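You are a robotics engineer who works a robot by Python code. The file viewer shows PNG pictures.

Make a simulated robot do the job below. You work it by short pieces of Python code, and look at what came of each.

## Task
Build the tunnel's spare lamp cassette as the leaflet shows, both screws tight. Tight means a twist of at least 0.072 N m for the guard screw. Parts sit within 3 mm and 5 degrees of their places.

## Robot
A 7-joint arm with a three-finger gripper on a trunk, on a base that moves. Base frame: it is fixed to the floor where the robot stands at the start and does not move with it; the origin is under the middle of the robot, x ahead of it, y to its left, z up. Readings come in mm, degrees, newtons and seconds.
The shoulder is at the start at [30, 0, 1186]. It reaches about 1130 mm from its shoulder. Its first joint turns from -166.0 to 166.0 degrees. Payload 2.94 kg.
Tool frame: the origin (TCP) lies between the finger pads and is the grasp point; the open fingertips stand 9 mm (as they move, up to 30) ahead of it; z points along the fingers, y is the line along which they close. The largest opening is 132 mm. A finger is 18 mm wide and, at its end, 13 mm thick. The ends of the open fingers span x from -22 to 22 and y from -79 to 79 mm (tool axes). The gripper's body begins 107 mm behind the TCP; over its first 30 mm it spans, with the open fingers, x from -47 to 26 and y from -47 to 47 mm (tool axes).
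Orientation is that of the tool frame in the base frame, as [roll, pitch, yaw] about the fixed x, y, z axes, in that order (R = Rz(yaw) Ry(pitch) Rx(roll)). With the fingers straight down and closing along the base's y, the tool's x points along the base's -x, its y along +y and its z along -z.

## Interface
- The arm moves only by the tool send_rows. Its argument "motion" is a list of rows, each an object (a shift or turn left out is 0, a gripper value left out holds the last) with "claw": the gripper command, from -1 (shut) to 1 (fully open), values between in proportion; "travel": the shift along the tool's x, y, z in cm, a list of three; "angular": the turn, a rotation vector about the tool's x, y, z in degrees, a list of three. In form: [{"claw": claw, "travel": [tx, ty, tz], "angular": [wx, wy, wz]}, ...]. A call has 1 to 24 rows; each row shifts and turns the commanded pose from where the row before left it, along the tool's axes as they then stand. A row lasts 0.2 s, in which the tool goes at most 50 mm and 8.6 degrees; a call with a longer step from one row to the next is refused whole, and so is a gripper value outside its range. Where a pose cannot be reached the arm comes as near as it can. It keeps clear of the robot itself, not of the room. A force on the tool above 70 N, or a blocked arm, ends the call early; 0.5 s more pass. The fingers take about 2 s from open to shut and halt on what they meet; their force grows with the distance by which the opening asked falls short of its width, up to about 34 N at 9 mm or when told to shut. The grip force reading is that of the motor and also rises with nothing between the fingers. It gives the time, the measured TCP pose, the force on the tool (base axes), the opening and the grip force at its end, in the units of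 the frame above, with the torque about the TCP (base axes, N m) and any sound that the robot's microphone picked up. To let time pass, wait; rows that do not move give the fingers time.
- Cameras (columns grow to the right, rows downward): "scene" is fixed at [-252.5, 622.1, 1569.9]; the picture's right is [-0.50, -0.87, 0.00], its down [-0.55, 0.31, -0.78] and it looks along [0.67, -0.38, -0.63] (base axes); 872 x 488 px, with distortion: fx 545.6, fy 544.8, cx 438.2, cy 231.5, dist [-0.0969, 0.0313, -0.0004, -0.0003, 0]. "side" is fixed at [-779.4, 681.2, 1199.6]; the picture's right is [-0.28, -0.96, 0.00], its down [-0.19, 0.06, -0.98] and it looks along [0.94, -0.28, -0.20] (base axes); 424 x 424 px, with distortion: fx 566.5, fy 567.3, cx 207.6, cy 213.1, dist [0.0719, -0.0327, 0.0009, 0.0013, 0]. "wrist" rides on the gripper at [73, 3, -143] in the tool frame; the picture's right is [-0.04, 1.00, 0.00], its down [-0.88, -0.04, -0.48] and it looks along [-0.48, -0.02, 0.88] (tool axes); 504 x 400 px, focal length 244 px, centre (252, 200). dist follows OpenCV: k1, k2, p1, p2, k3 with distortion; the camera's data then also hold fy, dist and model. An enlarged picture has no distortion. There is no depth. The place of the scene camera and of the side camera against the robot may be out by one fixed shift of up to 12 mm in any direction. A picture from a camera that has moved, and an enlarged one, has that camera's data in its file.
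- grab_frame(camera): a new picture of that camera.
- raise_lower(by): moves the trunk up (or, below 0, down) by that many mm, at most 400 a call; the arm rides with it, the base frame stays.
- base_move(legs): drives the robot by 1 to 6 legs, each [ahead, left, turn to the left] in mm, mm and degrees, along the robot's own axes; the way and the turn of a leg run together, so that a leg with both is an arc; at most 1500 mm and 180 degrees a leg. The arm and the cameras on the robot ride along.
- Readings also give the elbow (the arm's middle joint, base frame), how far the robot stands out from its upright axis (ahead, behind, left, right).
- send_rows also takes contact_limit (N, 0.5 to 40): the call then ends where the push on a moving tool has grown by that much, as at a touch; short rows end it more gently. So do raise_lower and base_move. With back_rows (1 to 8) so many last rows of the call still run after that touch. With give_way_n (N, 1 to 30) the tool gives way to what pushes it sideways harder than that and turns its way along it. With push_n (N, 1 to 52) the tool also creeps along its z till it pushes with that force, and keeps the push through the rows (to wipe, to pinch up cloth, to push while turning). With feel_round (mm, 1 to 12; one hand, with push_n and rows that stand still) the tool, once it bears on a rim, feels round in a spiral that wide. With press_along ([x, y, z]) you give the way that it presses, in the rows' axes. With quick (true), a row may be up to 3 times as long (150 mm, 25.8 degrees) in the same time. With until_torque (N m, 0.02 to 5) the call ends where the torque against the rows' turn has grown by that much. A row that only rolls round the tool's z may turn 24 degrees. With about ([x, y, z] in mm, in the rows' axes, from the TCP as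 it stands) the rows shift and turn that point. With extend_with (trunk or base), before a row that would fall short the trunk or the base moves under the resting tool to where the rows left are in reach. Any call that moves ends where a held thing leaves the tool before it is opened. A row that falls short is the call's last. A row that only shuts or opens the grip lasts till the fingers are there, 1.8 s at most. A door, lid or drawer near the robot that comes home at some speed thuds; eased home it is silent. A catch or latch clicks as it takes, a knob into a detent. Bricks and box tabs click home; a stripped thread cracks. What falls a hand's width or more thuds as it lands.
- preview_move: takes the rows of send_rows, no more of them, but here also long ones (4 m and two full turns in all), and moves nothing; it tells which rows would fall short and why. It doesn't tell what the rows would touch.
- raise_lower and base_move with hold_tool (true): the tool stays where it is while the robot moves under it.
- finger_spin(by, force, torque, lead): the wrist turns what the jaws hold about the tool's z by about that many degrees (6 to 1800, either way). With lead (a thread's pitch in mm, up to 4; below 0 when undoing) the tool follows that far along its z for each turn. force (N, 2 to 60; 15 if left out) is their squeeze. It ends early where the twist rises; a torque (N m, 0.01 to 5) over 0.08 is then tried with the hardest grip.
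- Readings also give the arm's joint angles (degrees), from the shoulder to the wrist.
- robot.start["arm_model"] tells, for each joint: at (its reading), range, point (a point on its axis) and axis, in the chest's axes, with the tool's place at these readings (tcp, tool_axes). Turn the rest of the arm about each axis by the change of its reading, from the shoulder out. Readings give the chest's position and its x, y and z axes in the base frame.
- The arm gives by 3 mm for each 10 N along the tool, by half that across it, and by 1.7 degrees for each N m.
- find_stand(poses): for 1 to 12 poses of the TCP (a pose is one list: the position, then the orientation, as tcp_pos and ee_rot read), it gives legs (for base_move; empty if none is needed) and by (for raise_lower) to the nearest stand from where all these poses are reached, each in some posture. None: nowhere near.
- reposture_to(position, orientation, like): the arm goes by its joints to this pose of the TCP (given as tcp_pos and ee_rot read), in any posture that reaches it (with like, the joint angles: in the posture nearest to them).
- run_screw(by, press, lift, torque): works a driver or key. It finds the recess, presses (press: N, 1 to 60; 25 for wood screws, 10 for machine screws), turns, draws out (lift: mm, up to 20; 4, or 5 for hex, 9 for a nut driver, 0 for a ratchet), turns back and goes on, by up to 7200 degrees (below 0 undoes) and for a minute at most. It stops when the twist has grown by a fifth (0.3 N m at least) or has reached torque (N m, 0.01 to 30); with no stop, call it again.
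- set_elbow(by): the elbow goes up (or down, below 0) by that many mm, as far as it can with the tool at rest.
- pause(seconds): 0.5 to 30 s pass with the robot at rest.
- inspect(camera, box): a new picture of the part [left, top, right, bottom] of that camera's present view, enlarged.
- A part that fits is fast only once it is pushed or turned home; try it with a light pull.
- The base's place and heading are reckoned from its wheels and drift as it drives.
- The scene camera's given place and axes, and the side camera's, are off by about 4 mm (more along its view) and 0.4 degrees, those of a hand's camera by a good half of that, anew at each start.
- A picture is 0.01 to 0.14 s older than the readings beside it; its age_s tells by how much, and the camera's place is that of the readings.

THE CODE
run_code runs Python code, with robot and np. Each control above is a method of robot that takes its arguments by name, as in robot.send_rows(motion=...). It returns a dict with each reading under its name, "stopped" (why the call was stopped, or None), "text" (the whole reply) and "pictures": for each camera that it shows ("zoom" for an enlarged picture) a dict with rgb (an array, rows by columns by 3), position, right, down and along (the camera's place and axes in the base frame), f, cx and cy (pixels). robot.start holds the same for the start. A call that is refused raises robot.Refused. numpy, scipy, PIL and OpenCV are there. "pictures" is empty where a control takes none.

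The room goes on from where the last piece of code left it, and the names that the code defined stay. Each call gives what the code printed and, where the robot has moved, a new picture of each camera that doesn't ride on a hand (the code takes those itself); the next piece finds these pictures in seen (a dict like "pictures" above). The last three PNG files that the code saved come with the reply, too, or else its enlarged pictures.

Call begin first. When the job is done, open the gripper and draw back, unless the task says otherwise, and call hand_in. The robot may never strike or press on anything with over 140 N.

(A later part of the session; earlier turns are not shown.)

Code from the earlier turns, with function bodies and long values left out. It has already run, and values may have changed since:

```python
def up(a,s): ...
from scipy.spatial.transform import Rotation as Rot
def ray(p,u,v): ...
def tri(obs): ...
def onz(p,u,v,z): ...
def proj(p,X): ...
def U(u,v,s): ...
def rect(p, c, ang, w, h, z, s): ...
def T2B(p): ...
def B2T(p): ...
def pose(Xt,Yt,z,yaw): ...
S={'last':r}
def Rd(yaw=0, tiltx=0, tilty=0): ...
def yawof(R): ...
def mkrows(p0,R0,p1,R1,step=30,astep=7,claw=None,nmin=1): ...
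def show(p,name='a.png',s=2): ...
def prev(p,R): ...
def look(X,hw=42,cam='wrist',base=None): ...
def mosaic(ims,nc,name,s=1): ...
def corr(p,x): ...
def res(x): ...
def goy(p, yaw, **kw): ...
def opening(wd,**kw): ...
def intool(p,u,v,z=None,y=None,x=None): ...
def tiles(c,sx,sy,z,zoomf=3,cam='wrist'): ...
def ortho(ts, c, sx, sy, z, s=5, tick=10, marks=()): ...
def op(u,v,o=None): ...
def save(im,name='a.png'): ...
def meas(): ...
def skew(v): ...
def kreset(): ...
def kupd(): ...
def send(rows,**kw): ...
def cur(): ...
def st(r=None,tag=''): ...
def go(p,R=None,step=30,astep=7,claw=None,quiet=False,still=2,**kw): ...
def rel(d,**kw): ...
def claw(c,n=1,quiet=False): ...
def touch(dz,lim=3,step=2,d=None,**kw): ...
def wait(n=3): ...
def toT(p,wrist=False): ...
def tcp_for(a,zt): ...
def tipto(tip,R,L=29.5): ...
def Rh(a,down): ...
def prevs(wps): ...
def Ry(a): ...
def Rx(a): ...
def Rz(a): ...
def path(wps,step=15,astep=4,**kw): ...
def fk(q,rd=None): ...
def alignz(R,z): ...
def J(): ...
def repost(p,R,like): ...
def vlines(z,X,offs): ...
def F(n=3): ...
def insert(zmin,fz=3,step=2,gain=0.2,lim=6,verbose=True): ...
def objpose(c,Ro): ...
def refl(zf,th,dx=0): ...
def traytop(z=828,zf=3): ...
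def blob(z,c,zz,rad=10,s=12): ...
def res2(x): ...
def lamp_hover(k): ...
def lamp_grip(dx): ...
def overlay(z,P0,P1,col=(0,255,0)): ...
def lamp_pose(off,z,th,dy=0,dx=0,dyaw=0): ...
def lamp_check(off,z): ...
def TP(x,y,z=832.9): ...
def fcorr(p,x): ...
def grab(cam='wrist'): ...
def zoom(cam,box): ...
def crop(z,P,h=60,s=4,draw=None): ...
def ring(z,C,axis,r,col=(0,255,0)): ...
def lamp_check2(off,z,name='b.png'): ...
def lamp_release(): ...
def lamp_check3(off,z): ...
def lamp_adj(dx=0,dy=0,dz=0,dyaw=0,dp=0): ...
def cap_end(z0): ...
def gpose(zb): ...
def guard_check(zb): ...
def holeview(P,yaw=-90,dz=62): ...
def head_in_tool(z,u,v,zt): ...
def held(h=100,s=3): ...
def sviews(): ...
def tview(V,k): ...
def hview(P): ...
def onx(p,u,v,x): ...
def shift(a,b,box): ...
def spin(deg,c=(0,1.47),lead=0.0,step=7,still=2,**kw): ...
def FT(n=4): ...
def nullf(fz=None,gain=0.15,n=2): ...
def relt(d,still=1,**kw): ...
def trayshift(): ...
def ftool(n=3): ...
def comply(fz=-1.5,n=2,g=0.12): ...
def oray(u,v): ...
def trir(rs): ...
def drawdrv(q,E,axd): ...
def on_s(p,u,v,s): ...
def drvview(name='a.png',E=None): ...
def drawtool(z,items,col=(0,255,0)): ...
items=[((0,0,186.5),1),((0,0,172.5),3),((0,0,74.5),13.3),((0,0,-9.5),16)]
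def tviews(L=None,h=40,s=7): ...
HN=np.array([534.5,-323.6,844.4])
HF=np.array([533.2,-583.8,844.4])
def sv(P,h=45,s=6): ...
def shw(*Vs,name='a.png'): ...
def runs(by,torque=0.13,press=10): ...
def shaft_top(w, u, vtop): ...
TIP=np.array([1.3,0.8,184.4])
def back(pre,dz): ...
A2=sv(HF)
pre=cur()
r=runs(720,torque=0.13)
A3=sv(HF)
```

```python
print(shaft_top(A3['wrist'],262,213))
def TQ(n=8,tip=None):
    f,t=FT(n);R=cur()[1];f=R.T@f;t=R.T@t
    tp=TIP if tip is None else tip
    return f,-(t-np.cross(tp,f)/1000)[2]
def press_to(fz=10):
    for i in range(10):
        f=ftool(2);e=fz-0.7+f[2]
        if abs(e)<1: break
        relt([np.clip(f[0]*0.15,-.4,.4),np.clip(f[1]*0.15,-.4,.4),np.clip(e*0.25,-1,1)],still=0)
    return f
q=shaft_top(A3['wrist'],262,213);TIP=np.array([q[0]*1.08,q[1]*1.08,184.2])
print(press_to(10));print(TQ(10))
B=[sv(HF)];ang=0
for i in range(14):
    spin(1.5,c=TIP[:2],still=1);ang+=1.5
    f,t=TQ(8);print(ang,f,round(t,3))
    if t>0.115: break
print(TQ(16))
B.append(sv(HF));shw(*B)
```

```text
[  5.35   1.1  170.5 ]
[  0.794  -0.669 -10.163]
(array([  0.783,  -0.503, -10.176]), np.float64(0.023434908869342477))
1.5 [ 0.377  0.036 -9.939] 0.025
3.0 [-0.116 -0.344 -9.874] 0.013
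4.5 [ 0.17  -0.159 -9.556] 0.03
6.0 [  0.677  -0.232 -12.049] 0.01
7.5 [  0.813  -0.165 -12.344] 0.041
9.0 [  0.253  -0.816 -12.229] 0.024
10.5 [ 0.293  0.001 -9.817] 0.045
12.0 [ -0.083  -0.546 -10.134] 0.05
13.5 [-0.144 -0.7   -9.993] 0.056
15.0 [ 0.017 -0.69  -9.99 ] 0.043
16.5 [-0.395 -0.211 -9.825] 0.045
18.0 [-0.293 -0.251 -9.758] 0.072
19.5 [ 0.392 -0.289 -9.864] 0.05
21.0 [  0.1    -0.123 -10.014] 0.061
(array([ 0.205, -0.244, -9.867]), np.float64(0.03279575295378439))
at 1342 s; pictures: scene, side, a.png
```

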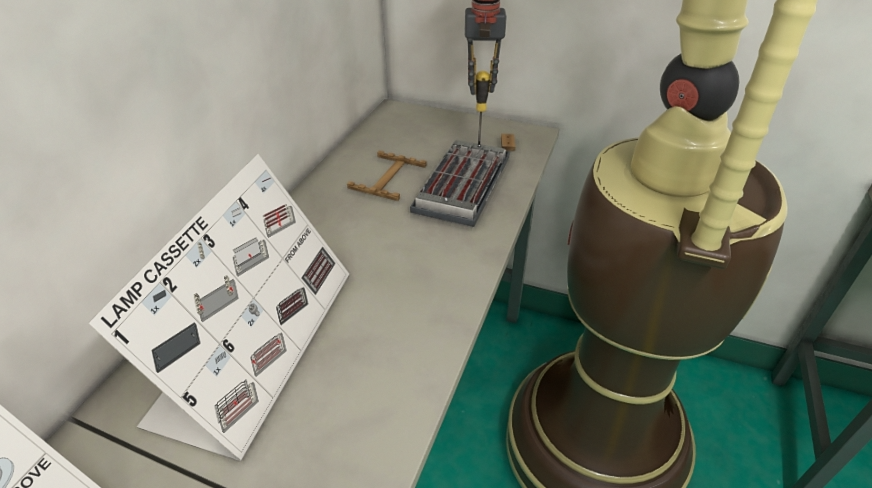

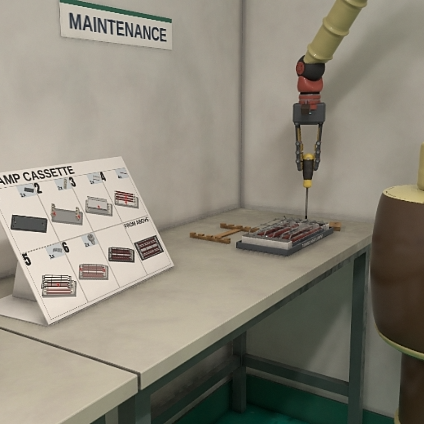

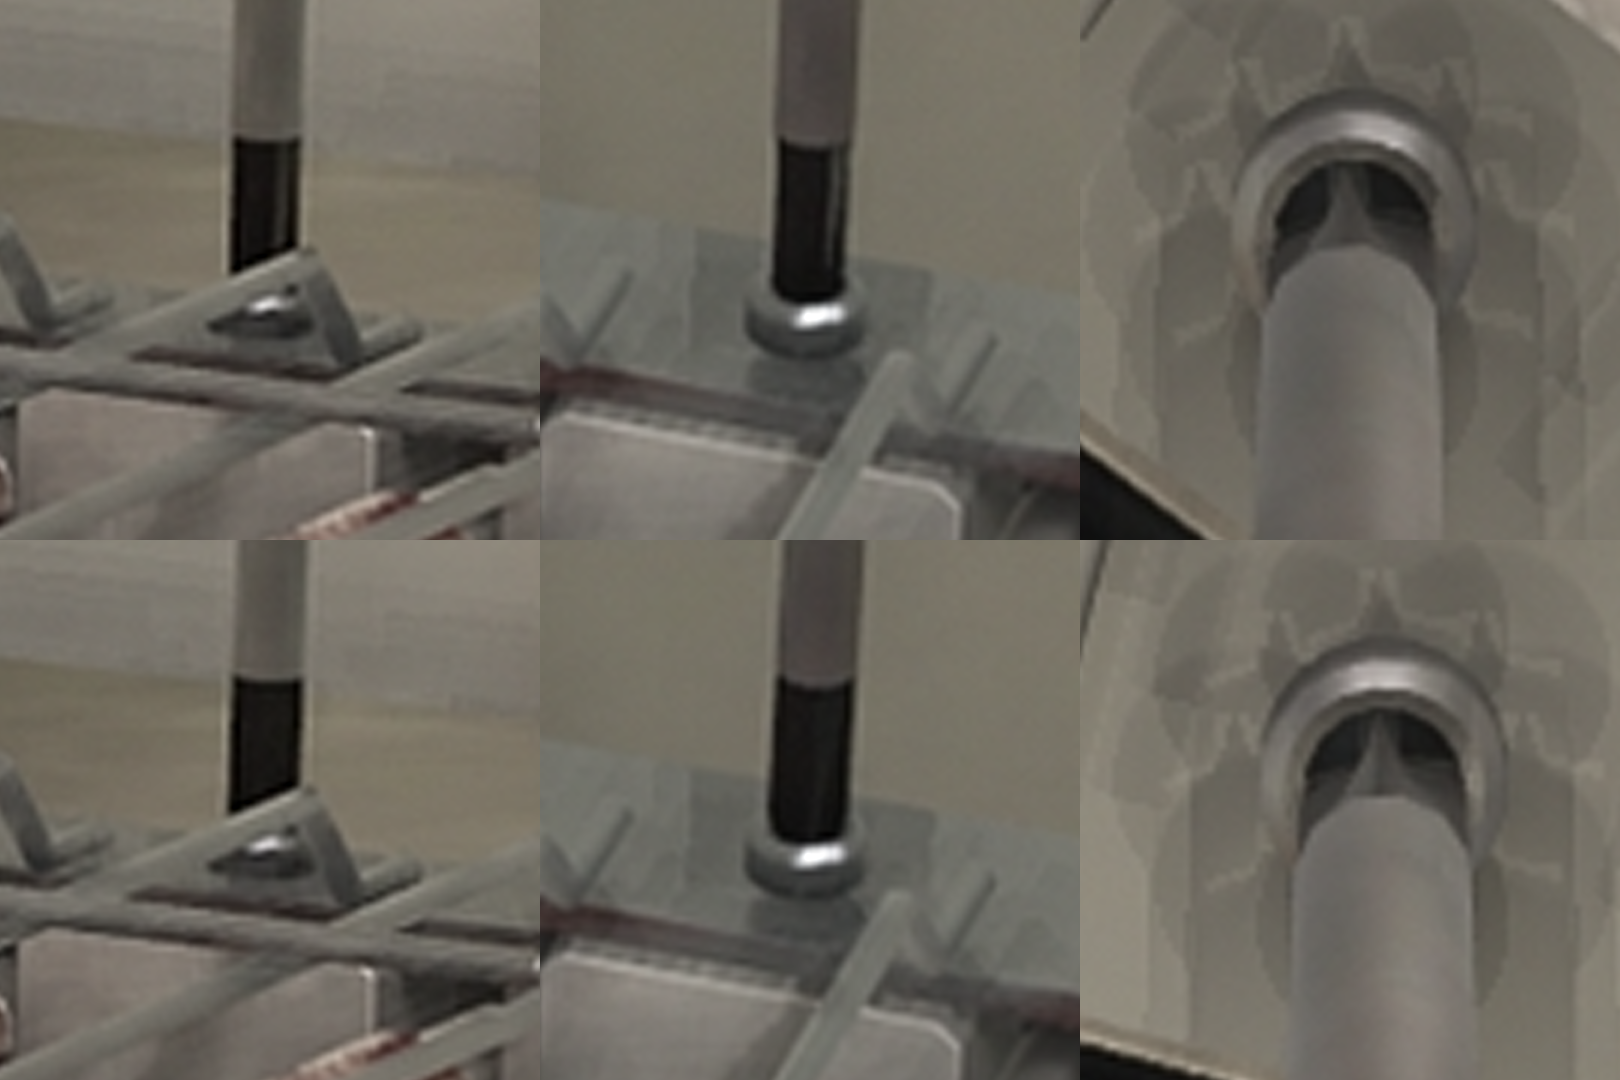

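```python
def tq_last():
    r=S['last'];R=cur()[1];f=R.T@B2T(r['force']);t=R.T@B2T(r['wrist_torque'])
    return f,-(t-np.cross(TIP,f)/1000)[2]
def creep_turn(maxdeg,target=0.115,step=1.0,win=8):
    L=[];ang=0;a=np.radians(step);c=TIP[:2];t=c-np.array([[np.cos(a),-np.sin(a)],[np.sin(a),np.cos(a)]])@c
    fs=[]
    while ang<maxdeg:
        cor=np.zeros(3)
        if len(fs)>=4:
            f=np.mean(fs[-4:],0)
            cor=np.r_[np.where(np.abs(f[:2])>0.5,f[:2]*0.05,0),np.clip((9.8+f[2])*0.05,-.1,.1)]
        r=send([{'travel':[float((t[0]+cor[0])/10),float((t[1]+cor[1])/10),float(cor[2]/10)],'angular':[0,0,step]}]);ang+=step
        f,tq=tq_last();fs.append(f);L.append(tq)
        snd=[l for l in r['text'].split('\n') if 'sound' in l or 'heard' in l]
        if len(L)%win==0: print(ang,np.round(np.mean(fs[-win:],0),1),round(np.mean(L[-win:]),3),r['t'])
        if snd or r['stopped'] or 'short' in r['text']: print(r['text']);break
        if len(L)>=win and np.mean(L[-win:])>=target: print('reached',ang,round(np.mean(L[-win:]),3));break
    return L
L=creep_turn(64)
print(TQ(8),TQ(8));print(J())
shw(sv(HF))
```

```text
8.0 [ -0.2  -0.6 -10. ] 0.079 1346.0
reached 10.0 0.118
(array([ -0.081,  -0.413, -10.032]), np.float64(0.060581587134127514)) (array([-0.189, -0.2  , -9.701]), np.float64(0.04369637578813989))
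[27.5  5.2 32.9 97.9 -2.4 42.5 56.4]
at 1352 s; pictures: scene, side, a.png
```

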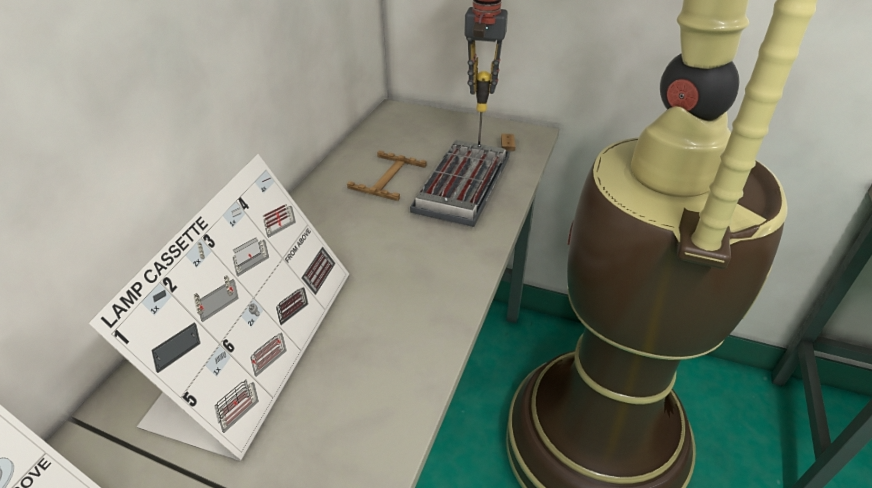

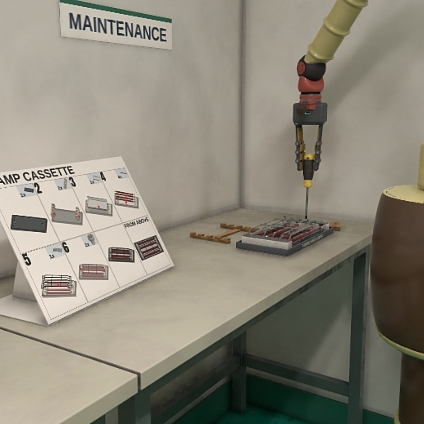

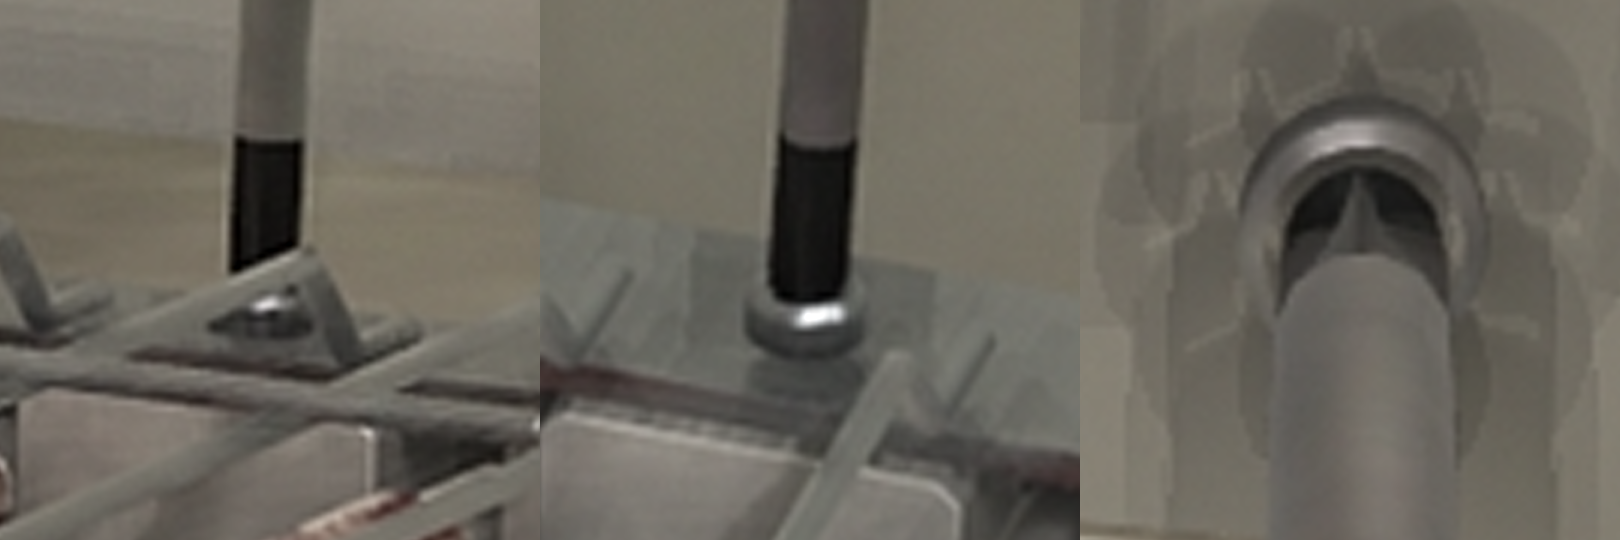

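```python
print(np.round(L,3))
z=look(HF);show(crop(z,HF-[0,0,1],40,10),'a.png',1)
zw=zoom('wrist',[252-100,200-100,252+100,200+60]);show(drawtool(zw,items),'b.png',2)
print(yawof(cur()[1]),cur()[1][:,2])
```

```text
[0.015 0.028 0.038 0.061 0.097 0.095 0.113 0.185 0.187 0.171]
-82.2603354809431 [ 0.004 -0.028 -1.   ]
at 1352 s; pictures: a.png, b.png
```

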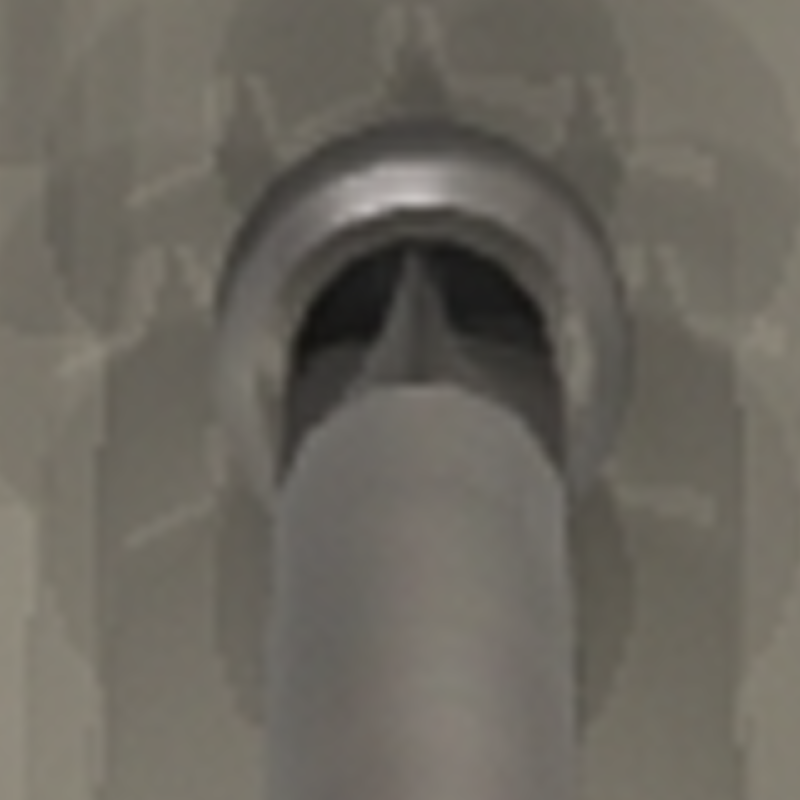

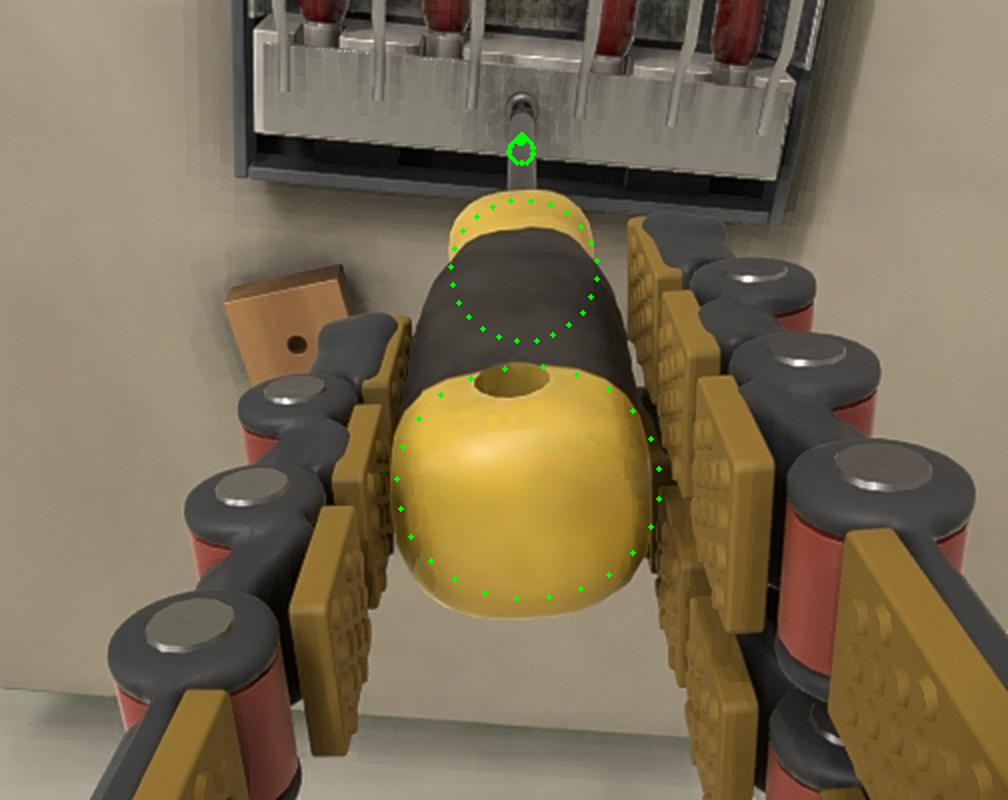

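```python
print('rest',TQ(16))
def series(n):
    o=[]
    for i in range(n):
        send([{}]);o.append((S['last']['t'],tq_last()[1]))
    return np.array(o)
L=creep_turn(8,target=0.16,win=4);print(np.round(L,3))
o=series(24);print(np.round(o[:,0]-o[0,0],1)[::4],np.round(o[:,1],2),np.round(o[:,1].reshape(-1,4).mean(1),3))
z2=look(HF);mosaic([crop(z,HF-[0,0,1],40,10),crop(z2,HF-[0,0,1],40,10)],2,'a.png');print(yawof(cur()[1]))
```

```text
rest (array([-0.168, -0.183, -9.839]), np.float64(0.04656278256086102))
4.0 [ 0.2 -0.1 -9.5] 0.132 1358.8
8.0 [  0.6  -0.3 -10.3] 0.153 1361.0
[0.08  0.186 0.179 0.083 0.168 0.147 0.169 0.126]
[0.  1.2 2.4 3.7 4.9 6.1] [0.06 0.06 0.03 0.09 0.04 0.04 0.02 0.09 0.06 0.06 0.12 0.07 0.06 0.03 0.06 0.03 0.04 0.02 0.02 0.04 0.02 0.03 0.04 0.07] [0.058 0.049 0.079 0.046 0.03  0.043]
-90.2572398420671
at 1368 s; pictures: scene, side, a.png
```

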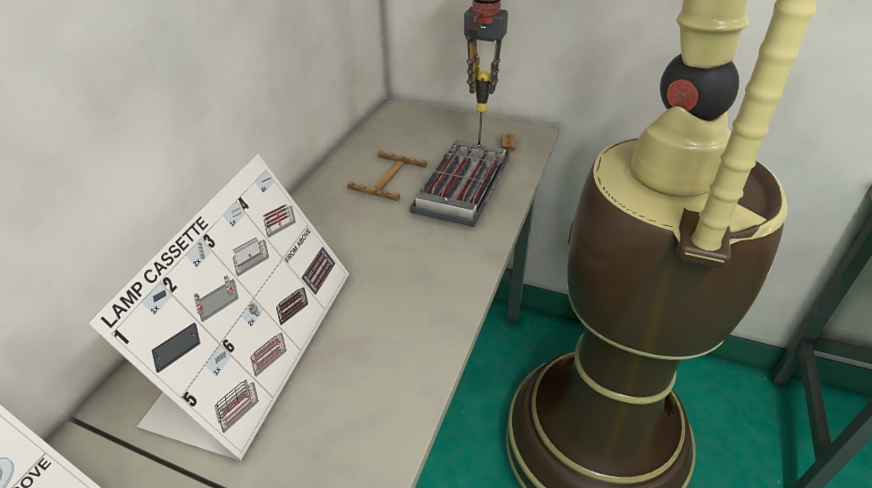

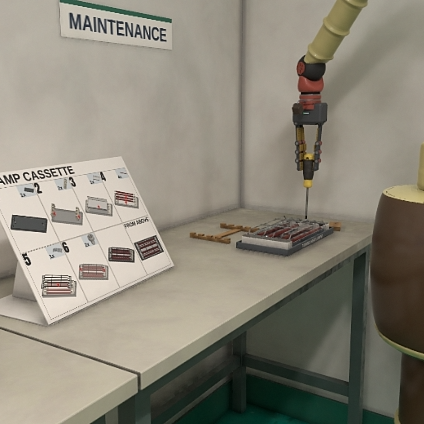

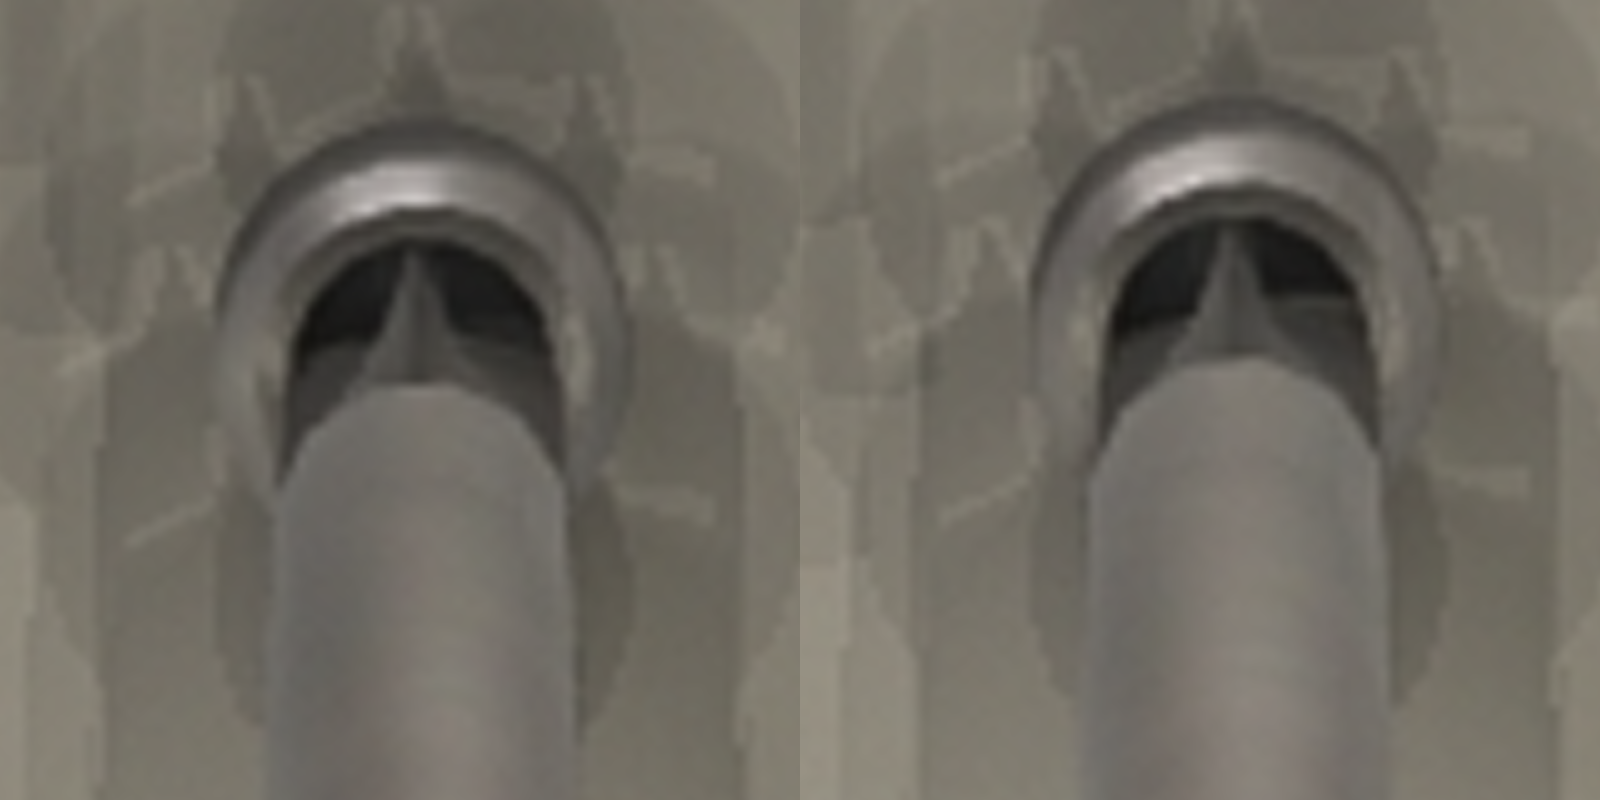

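```python
inF=cur()
spin(-2,c=TIP[:2],still=1)
relt([0,0,-2.5],still=1);print(TQ(6))
relt([0,0,-5],still=1);relt([0,0,-8],still=2);print(TQ(10))
z3=look(HF);zs=look(HF,72,'scene');zd=look(HF,35,'side')
mosaic([crop(z3,HF-[0,0,1],40,7),crop(zs,HF-[0,0,1],28,10),crop(zd,HF-[0,0,1],28,10)],3,'a.png')
```

```text
(array([-0.508,  0.355, -3.26 ]), np.float64(0.009224496635934078))
(array([-0.038,  0.067,  0.793]), np.float64(0.00038669014668937785))
at 1376 s; pictures: scene, side, a.png
```

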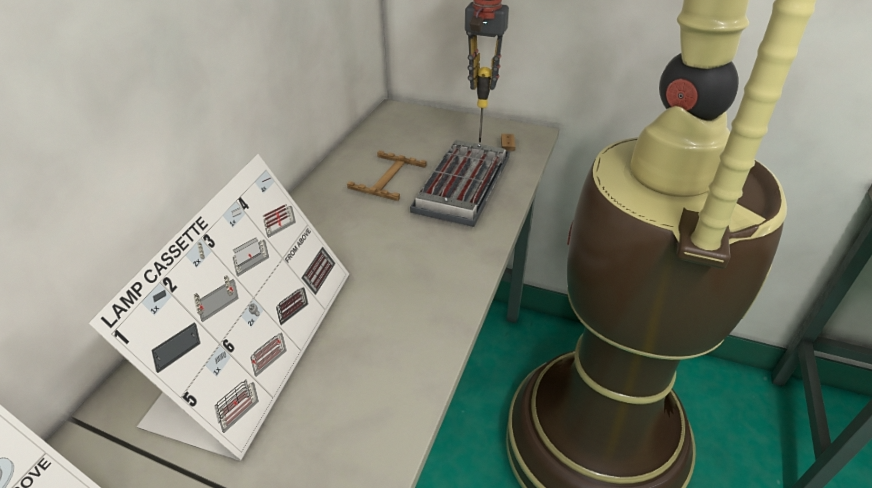

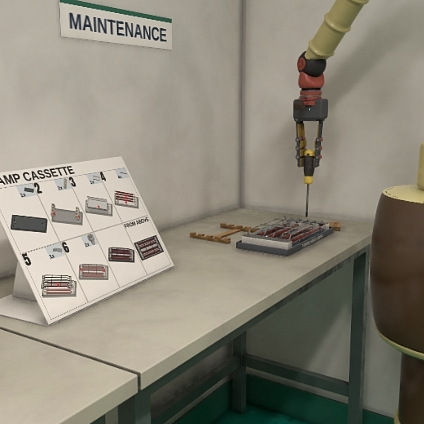

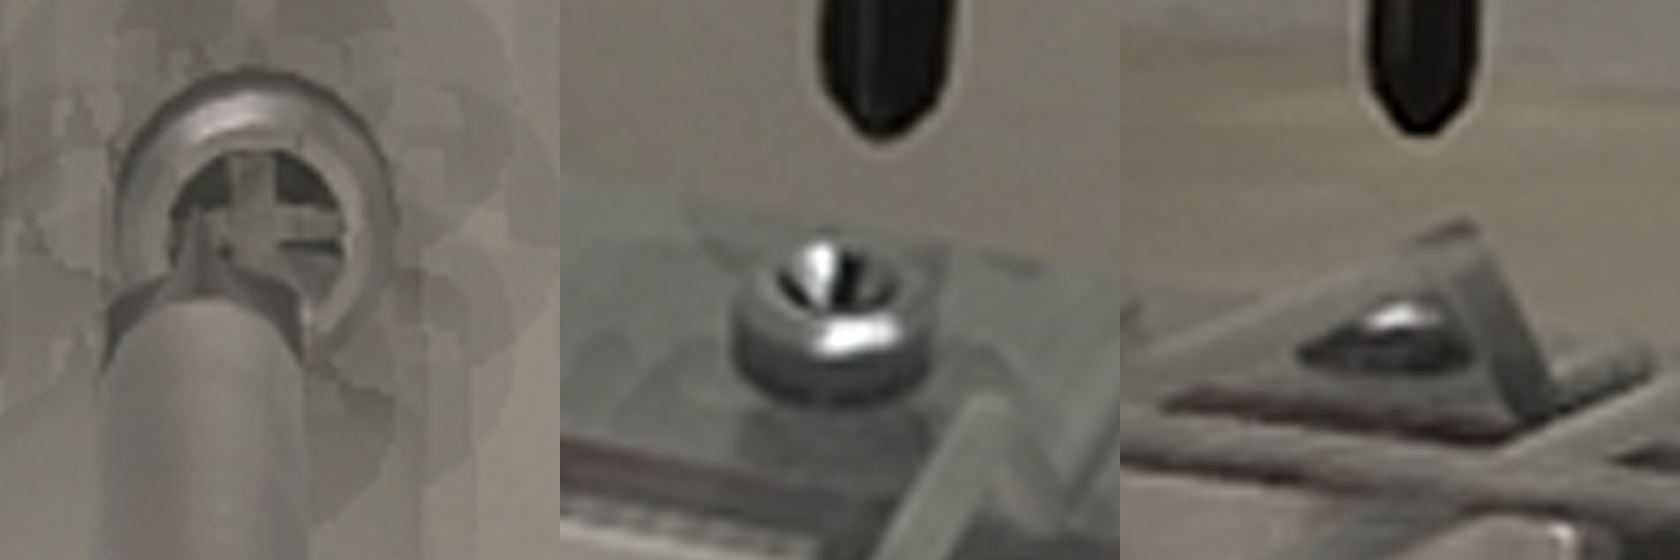

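```python
print(list(S['last'].keys()))
KNOWN=('t:','tcp_pos','ee_rot','force:','wrist_torque','gripper_width','grasp_force','joint angles','elbow','trunk travel','robot x','stands out','chest','joints allow','mean force')
if '_send0' not in globals(): _send0=send
EXTRA=[]
def send(rows,**kw):
    r=_send0(rows,**kw)
    ex=[l for l in r['text'].split('\n') if l and not l.startswith(KNOWN)]
    if ex: EXTRA.append((r['t'],ex));print('  !',r['t'],ex)
    return r
w=crop(z3,HF-[0,0,1],40,7);q=shaft_top(w,204,298);print(q)
def setaxis(q):
    global AX,TIP
    AX=q-np.array([0,0,15.]);AX/=np.linalg.norm(AX);TIP=q+AX*13.8
setaxis(q);print(TIP)
def Rv(yaw):
    R=Rd(yaw);return R@alignz(np.eye(3),AX).T
HF[2]=840.4
rel([0,0,15],step=8,quiet=True)
R=Rv(27)
go(np.r_[HN[:2],872]-R@TIP,R,step=25,astep=8,quiet=True)
R=Rv(117);go(np.r_[HN[:2],860]-R@TIP,R,step=25,astep=8,quiet=True)
go(HN+[0,0,7]-R@TIP,R,step=4,contact_limit=3);print(J(),HN)
A1=sv(HN);shw(A1)
```

```text
['stopped', 'text', 't', 'tcp_pos', 'ee_rot', 'force', 'mean force', 'wrist_torque', 'gripper_width', 'grasp_force', 'joint angles', 'elbow', "joints allow a turn about the tool's z of", 'trunk travel left (down, up)', 'robot x, y, heading', 'stands out', 'chest position', 'chest axes', 'pictures']
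[  7.688   1.131 170.5  ]
[  8.37    1.231 184.283]
 cmd [ 534.904 -324.531 1032.976] yaw 116.95 | meas-cmd [ 0.33  -0.439  0.624] [-0.133  0.038 -0.161] | F [-0.057  0.087 -1.18 ] T [ 0.022 -0.005  0.   ] w 31.9 g 31.3 []
[  -0.1   -2.1   34.4  104.6    3.9   43.9 -119.9] [ 534.5 -323.6  841.2]
at 1385 s; pictures: scene, side, a.png
```

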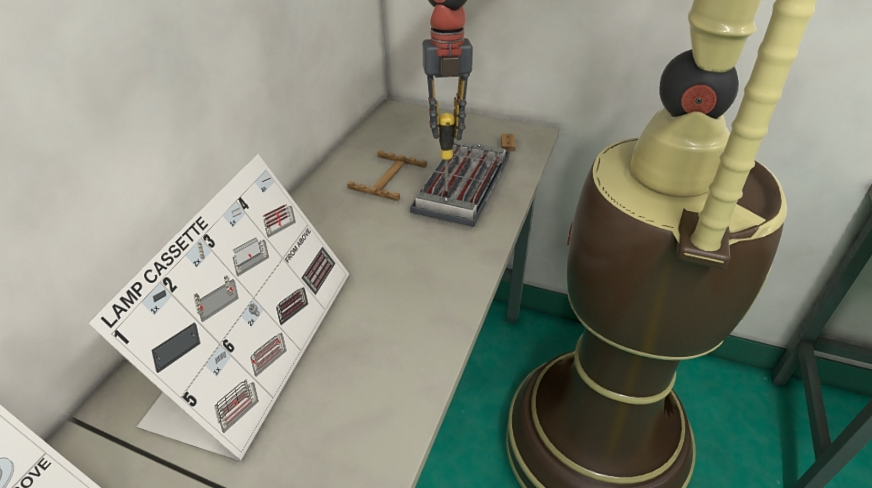

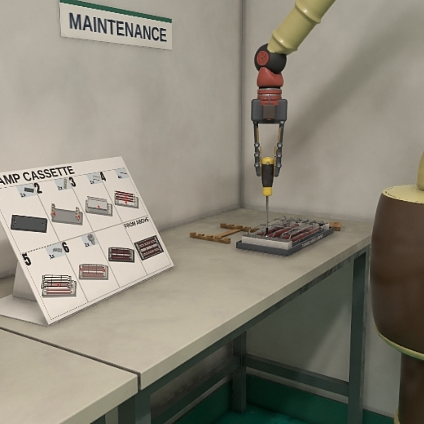

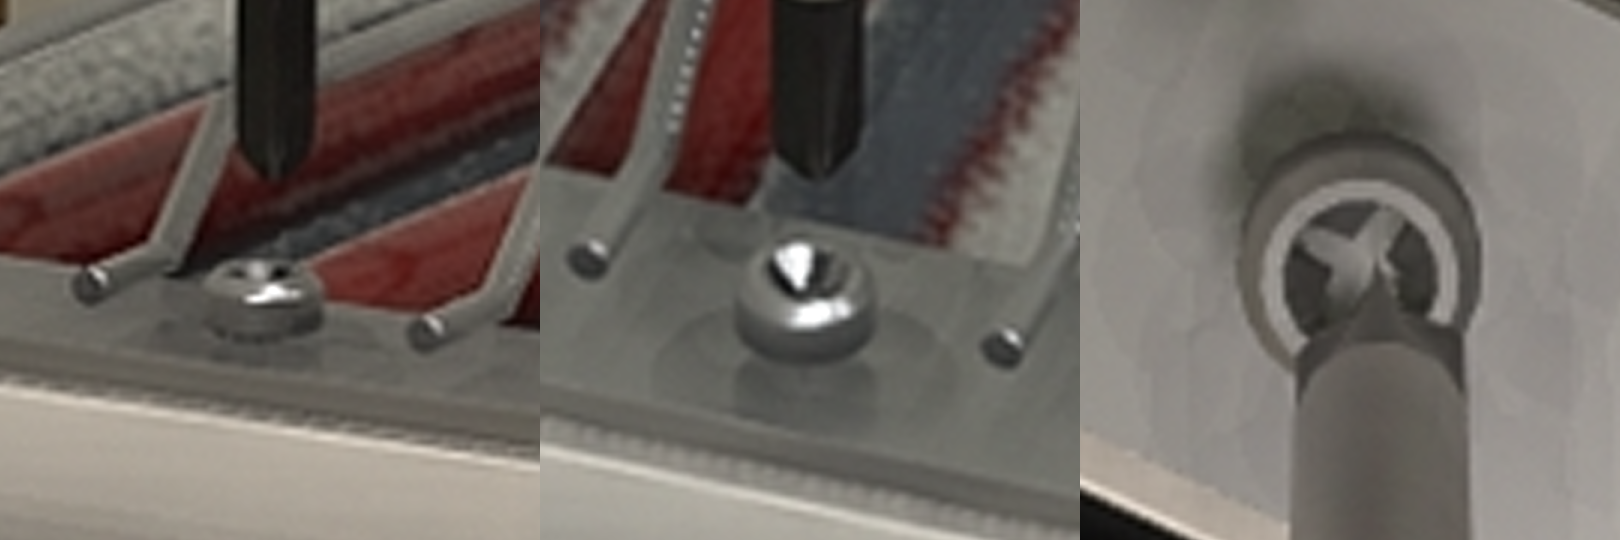

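```python
def spin_ax(deg,step=7,still=1,lead=0.0,**kw):
    n=int(np.ceil(abs(deg)/step));d=deg/n
    Rr=Rot.from_rotvec(AX*d,degrees=True).as_matrix();t=TIP-Rr@TIP+AX*lead*d/360
    rows=[{'travel':[float(x/10) for x in t],'angular':[float(x*d) for x in AX]}]*n+[{}]*still
    for i in range(0,len(rows),24):
        r=send(rows[i:i+24],**kw)
        if r['stopped'] or 'short' in r['text']: break
    return r
def tip_err(V,uh,vh,us,vs,zhead):
    w=V['wrist'];q=shaft_top(w,us,vs);setaxis(q)
    H=onz(w,uh,vh,zhead);h=w['R'].T@(H-w['tcp'])
    d=h-TIP;d_lat=d-AX*(d@AX);print('tip',TIP,'head',h,'lat',d_lat,'ax',d@AX);return d_lat
d=tip_err(A1,280,268,301,341,841.2)
relt(d+AX*2.5,still=0);spin_ax(31,still=3)
A2=sv(HN);shw(A2)
```

```text
tip [  7.038   1.641 184.287] head [  8.02    0.855 191.644] lat [ 0.675 -0.857 -0.02 ] ax 7.383280333115751
at 1388 s; pictures: scene, side, a.png
```

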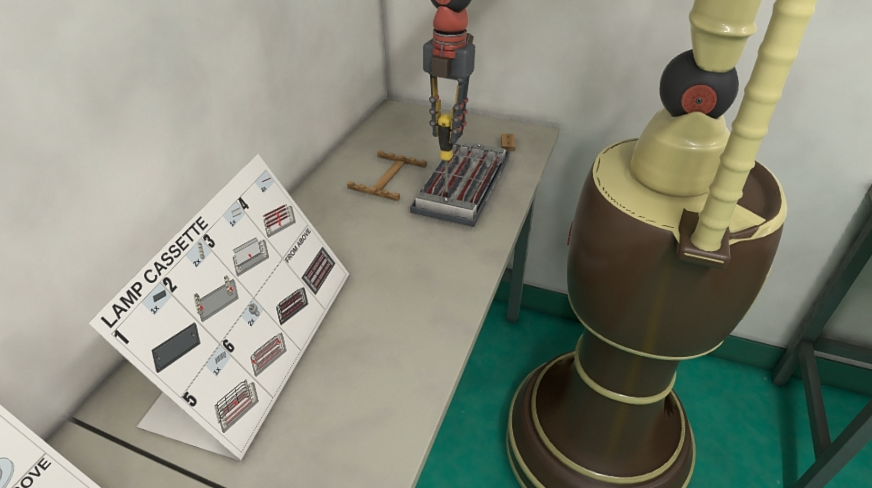

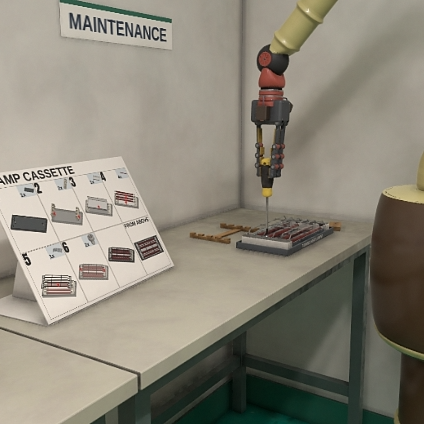

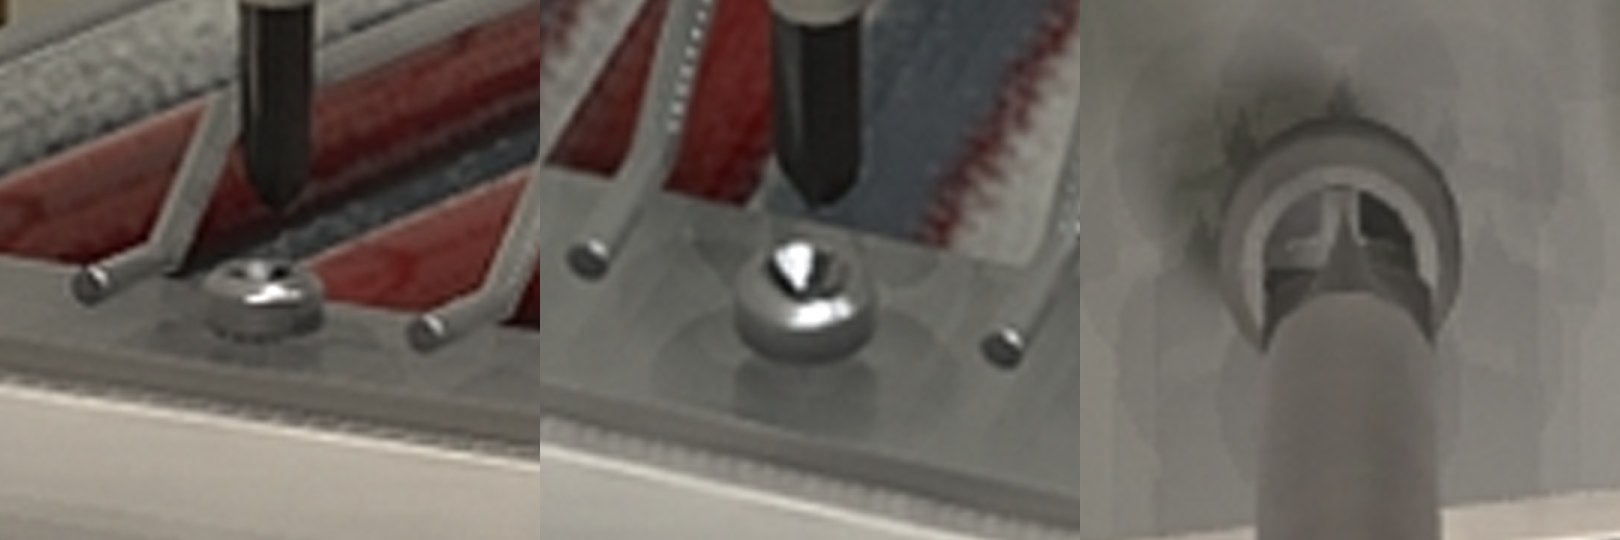

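```python
relt([-1.0,-0.2,0]+AX*3.5,still=1)
for i in range(12):
    relt(AX*0.8,still=0);f=ftool(2)
    if np.linalg.norm(f[:2])>0.5: relt([np.clip(f[0]*0.4,-.5,.5),np.clip(f[1]*0.4,-.5,.5),0],still=0)
    if f[2]<-7.5: break
print(i,f,cur()[0],(cur()[0]+cur()[1]@TIP))
A3=sv(HN)
LOG=[]
def turn_log(maxdeg,step,target,win=4,pr=8,fz=10,ang0=0):
    L=[];fs=[];ang=ang0
    Rr=Rot.from_rotvec(AX*step,degrees=True).as_matrix();t=TIP-Rr@TIP+AX*0.8*step/360
    while ang<ang0+maxdeg:
        cor=np.zeros(3)
        if len(fs)>=2:
            f=np.mean(fs[-2:],0);fl=f-AX*(f@AX)
            cor=np.r_[np.where(np.abs(fl[:2])>0.5,fl[:2]*0.15,0),np.clip((fz-0.7+f[2])*0.06,-.15,.15)]
        r=send([{'travel':[float(x/10) for x in t+cor],'angular':[float(x*step) for x in AX]}]);ang+=step
        f,tq=tq_last();fs.append(f);L.append(tq);LOG.append((r['t'],ang,tq,*f))
        if len(L)%pr==0: print(ang,np.round(np.mean(fs[-pr:],0),1),round(np.mean(L[-pr:]),3),np.round(L[-pr:],2),r['t'])
        if EXTRA or r['stopped']: break
        if len(L)>=win and np.mean(L[-win:])>=target: print('reached',ang,np.round(L[-win:],3));break
        if J()[6]>163: print('J7 end');break
    return ang
ang=turn_log(24,1.0,0.1)
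ang=turn_log(216,4.5,0.08,win=2,ang0=ang)
print(ang,TQ(8),J())
A4=sv(HN);shw(A3,A4)
```

```text
9 [-0.001  0.495 -8.601] [ 535.418 -322.546 1019.561] [ 534.54 -321.01  835.14]
8.0 [-0.   0.2 -9.4] -0.011 [ 0.   -0.02 -0.01  0.02 -0.02 -0.02 -0.01 -0.03] 1402.8
16.0 [ 0.  -0.2 -8.9] 0.013 [-0.    0.04  0.02  0.01  0.02  0.    0.03 -0.02] 1406.6
24.0 [-0.5  0.1 -8.3] 0.009 [ 0.01  0.    0.02  0.01 -0.   -0.    0.03 -0.  ] 1410.6
60.0 [-0.2  0.3 -8.9] -0.006 [-0.03  0.04 -0.02 -0.02 -0.06  0.05 -0.02  0.01] 1415.6
96.0 [-0.6 -0.6 -9.9] -0.005 [-0.    0.01 -0.   -0.   -0.   -0.03  0.01 -0.03] 1420.3
132.0 [-0.6 -0.1 -8.1] -0.005 [ 0.03  0.01 -0.01 -0.03 -0.02 -0.01  0.   -0.01] 1425.1
168.0 [ 0.  -0.1 -9.8] -0.009 [ 0.02 -0.04 -0.02 -0.02 -0.04  0.02 -0.01  0.02] 1429.7
204.0 [-0.3 -0.3 -9.5] -0.0 [-0.01 -0.02  0.04  0.01 -0.02  0.03 -0.05  0.01] 1434.5
240.0 [-0.5  0.1 -8.6] -0.005 [-0.01  0.01 -0.   -0.04 -0.03  0.03  0.    0.  ] 1438.9
240.0 (array([-0.48, -0.03, -8.36]), np.float64(-0.007867034049921973)) [ -2.1   0.1  34.5 103.2  -0.6  44.7 156.4]
at 1441 s; pictures: scene, side, a.png
```

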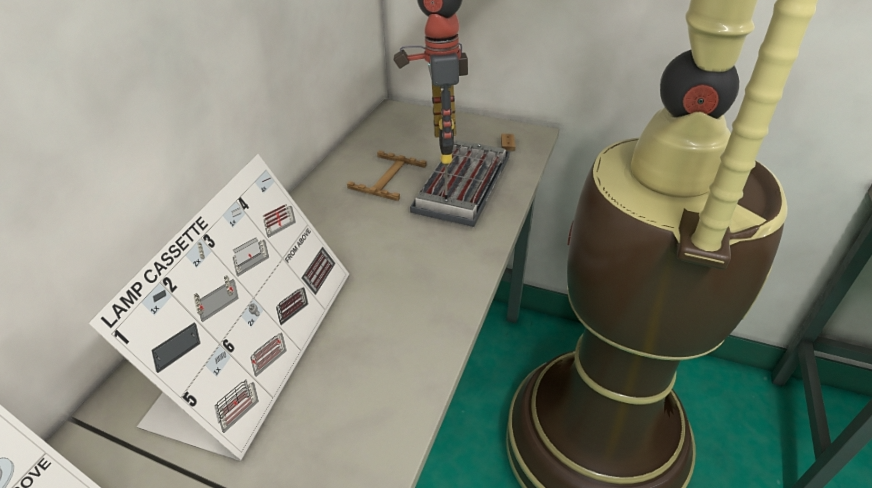

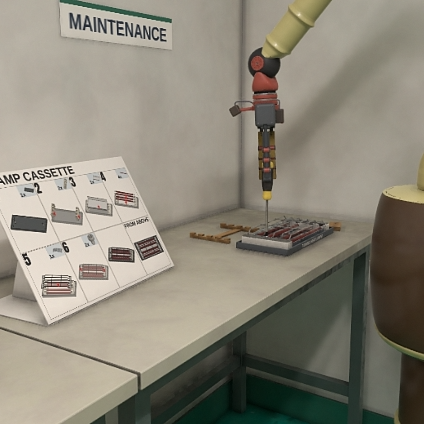

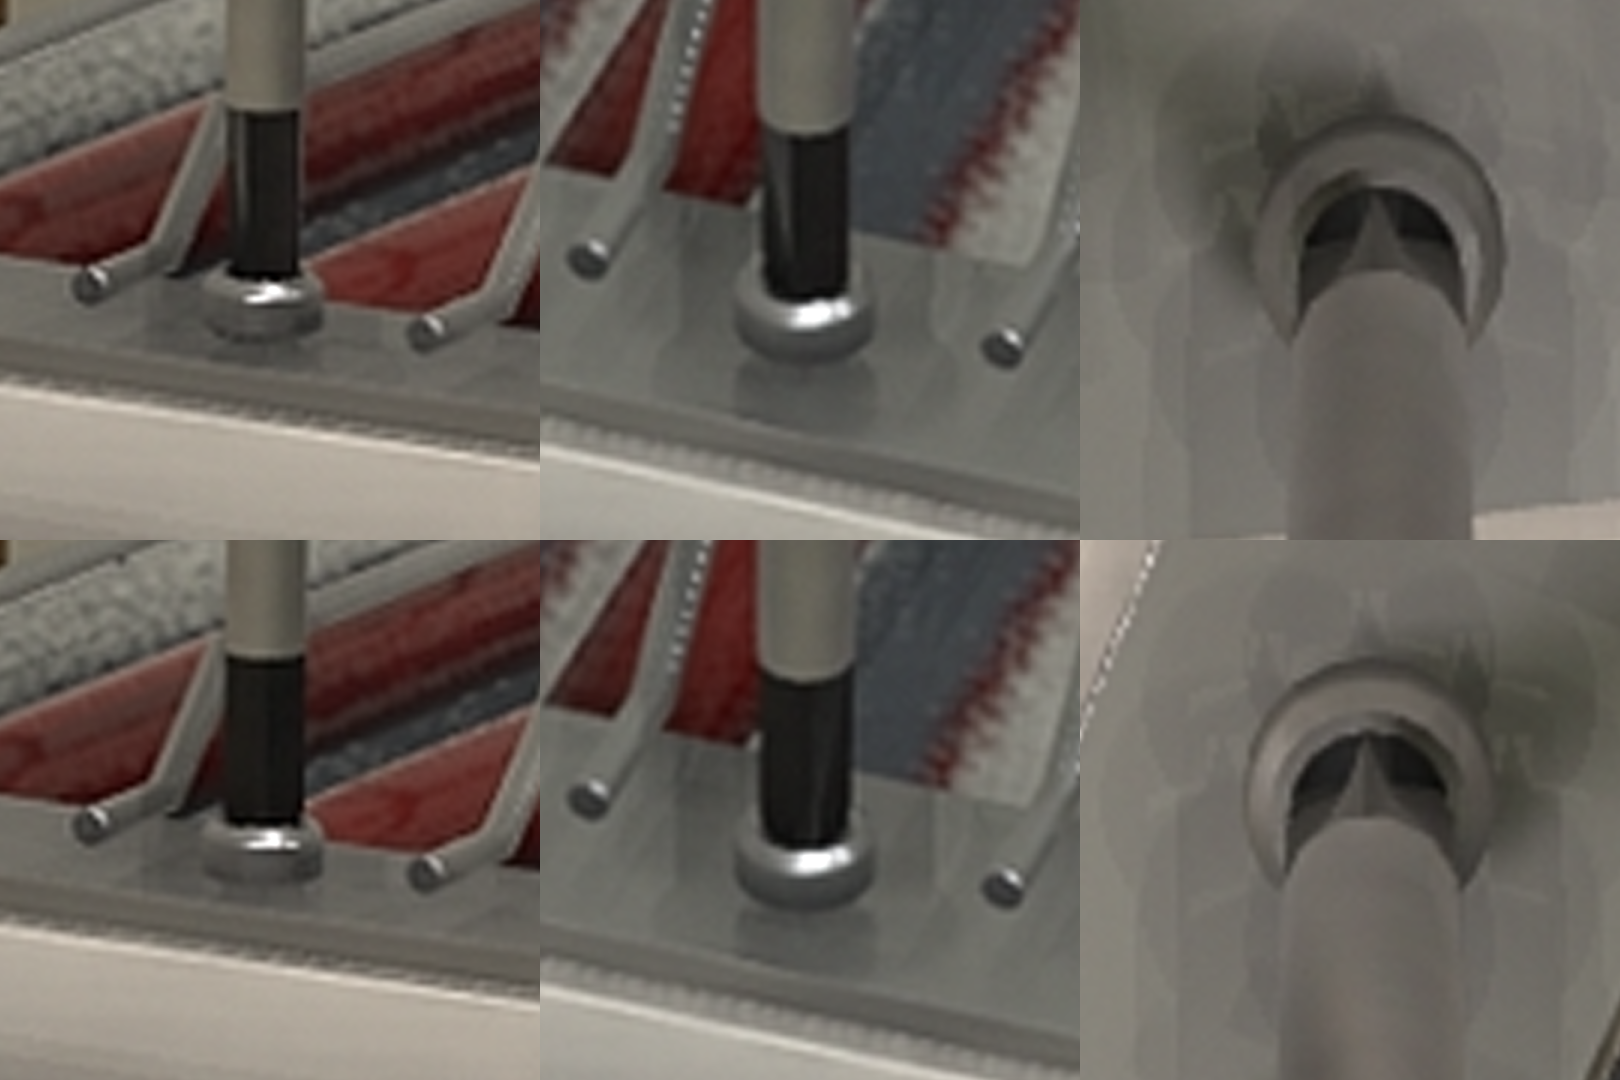

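```python
relt(-AX*3,still=1);relt(-AX*7,still=1)
spin_ax(-270,step=8,still=3);print(J())
HN[2]=840.7
A2=sv(HN);shw(A2)
```

```text
[  -0.2   -1.7   34.5  104.8    3.9   43.1 -118.4]
at 1451 s; pictures: scene, side, a.png
```

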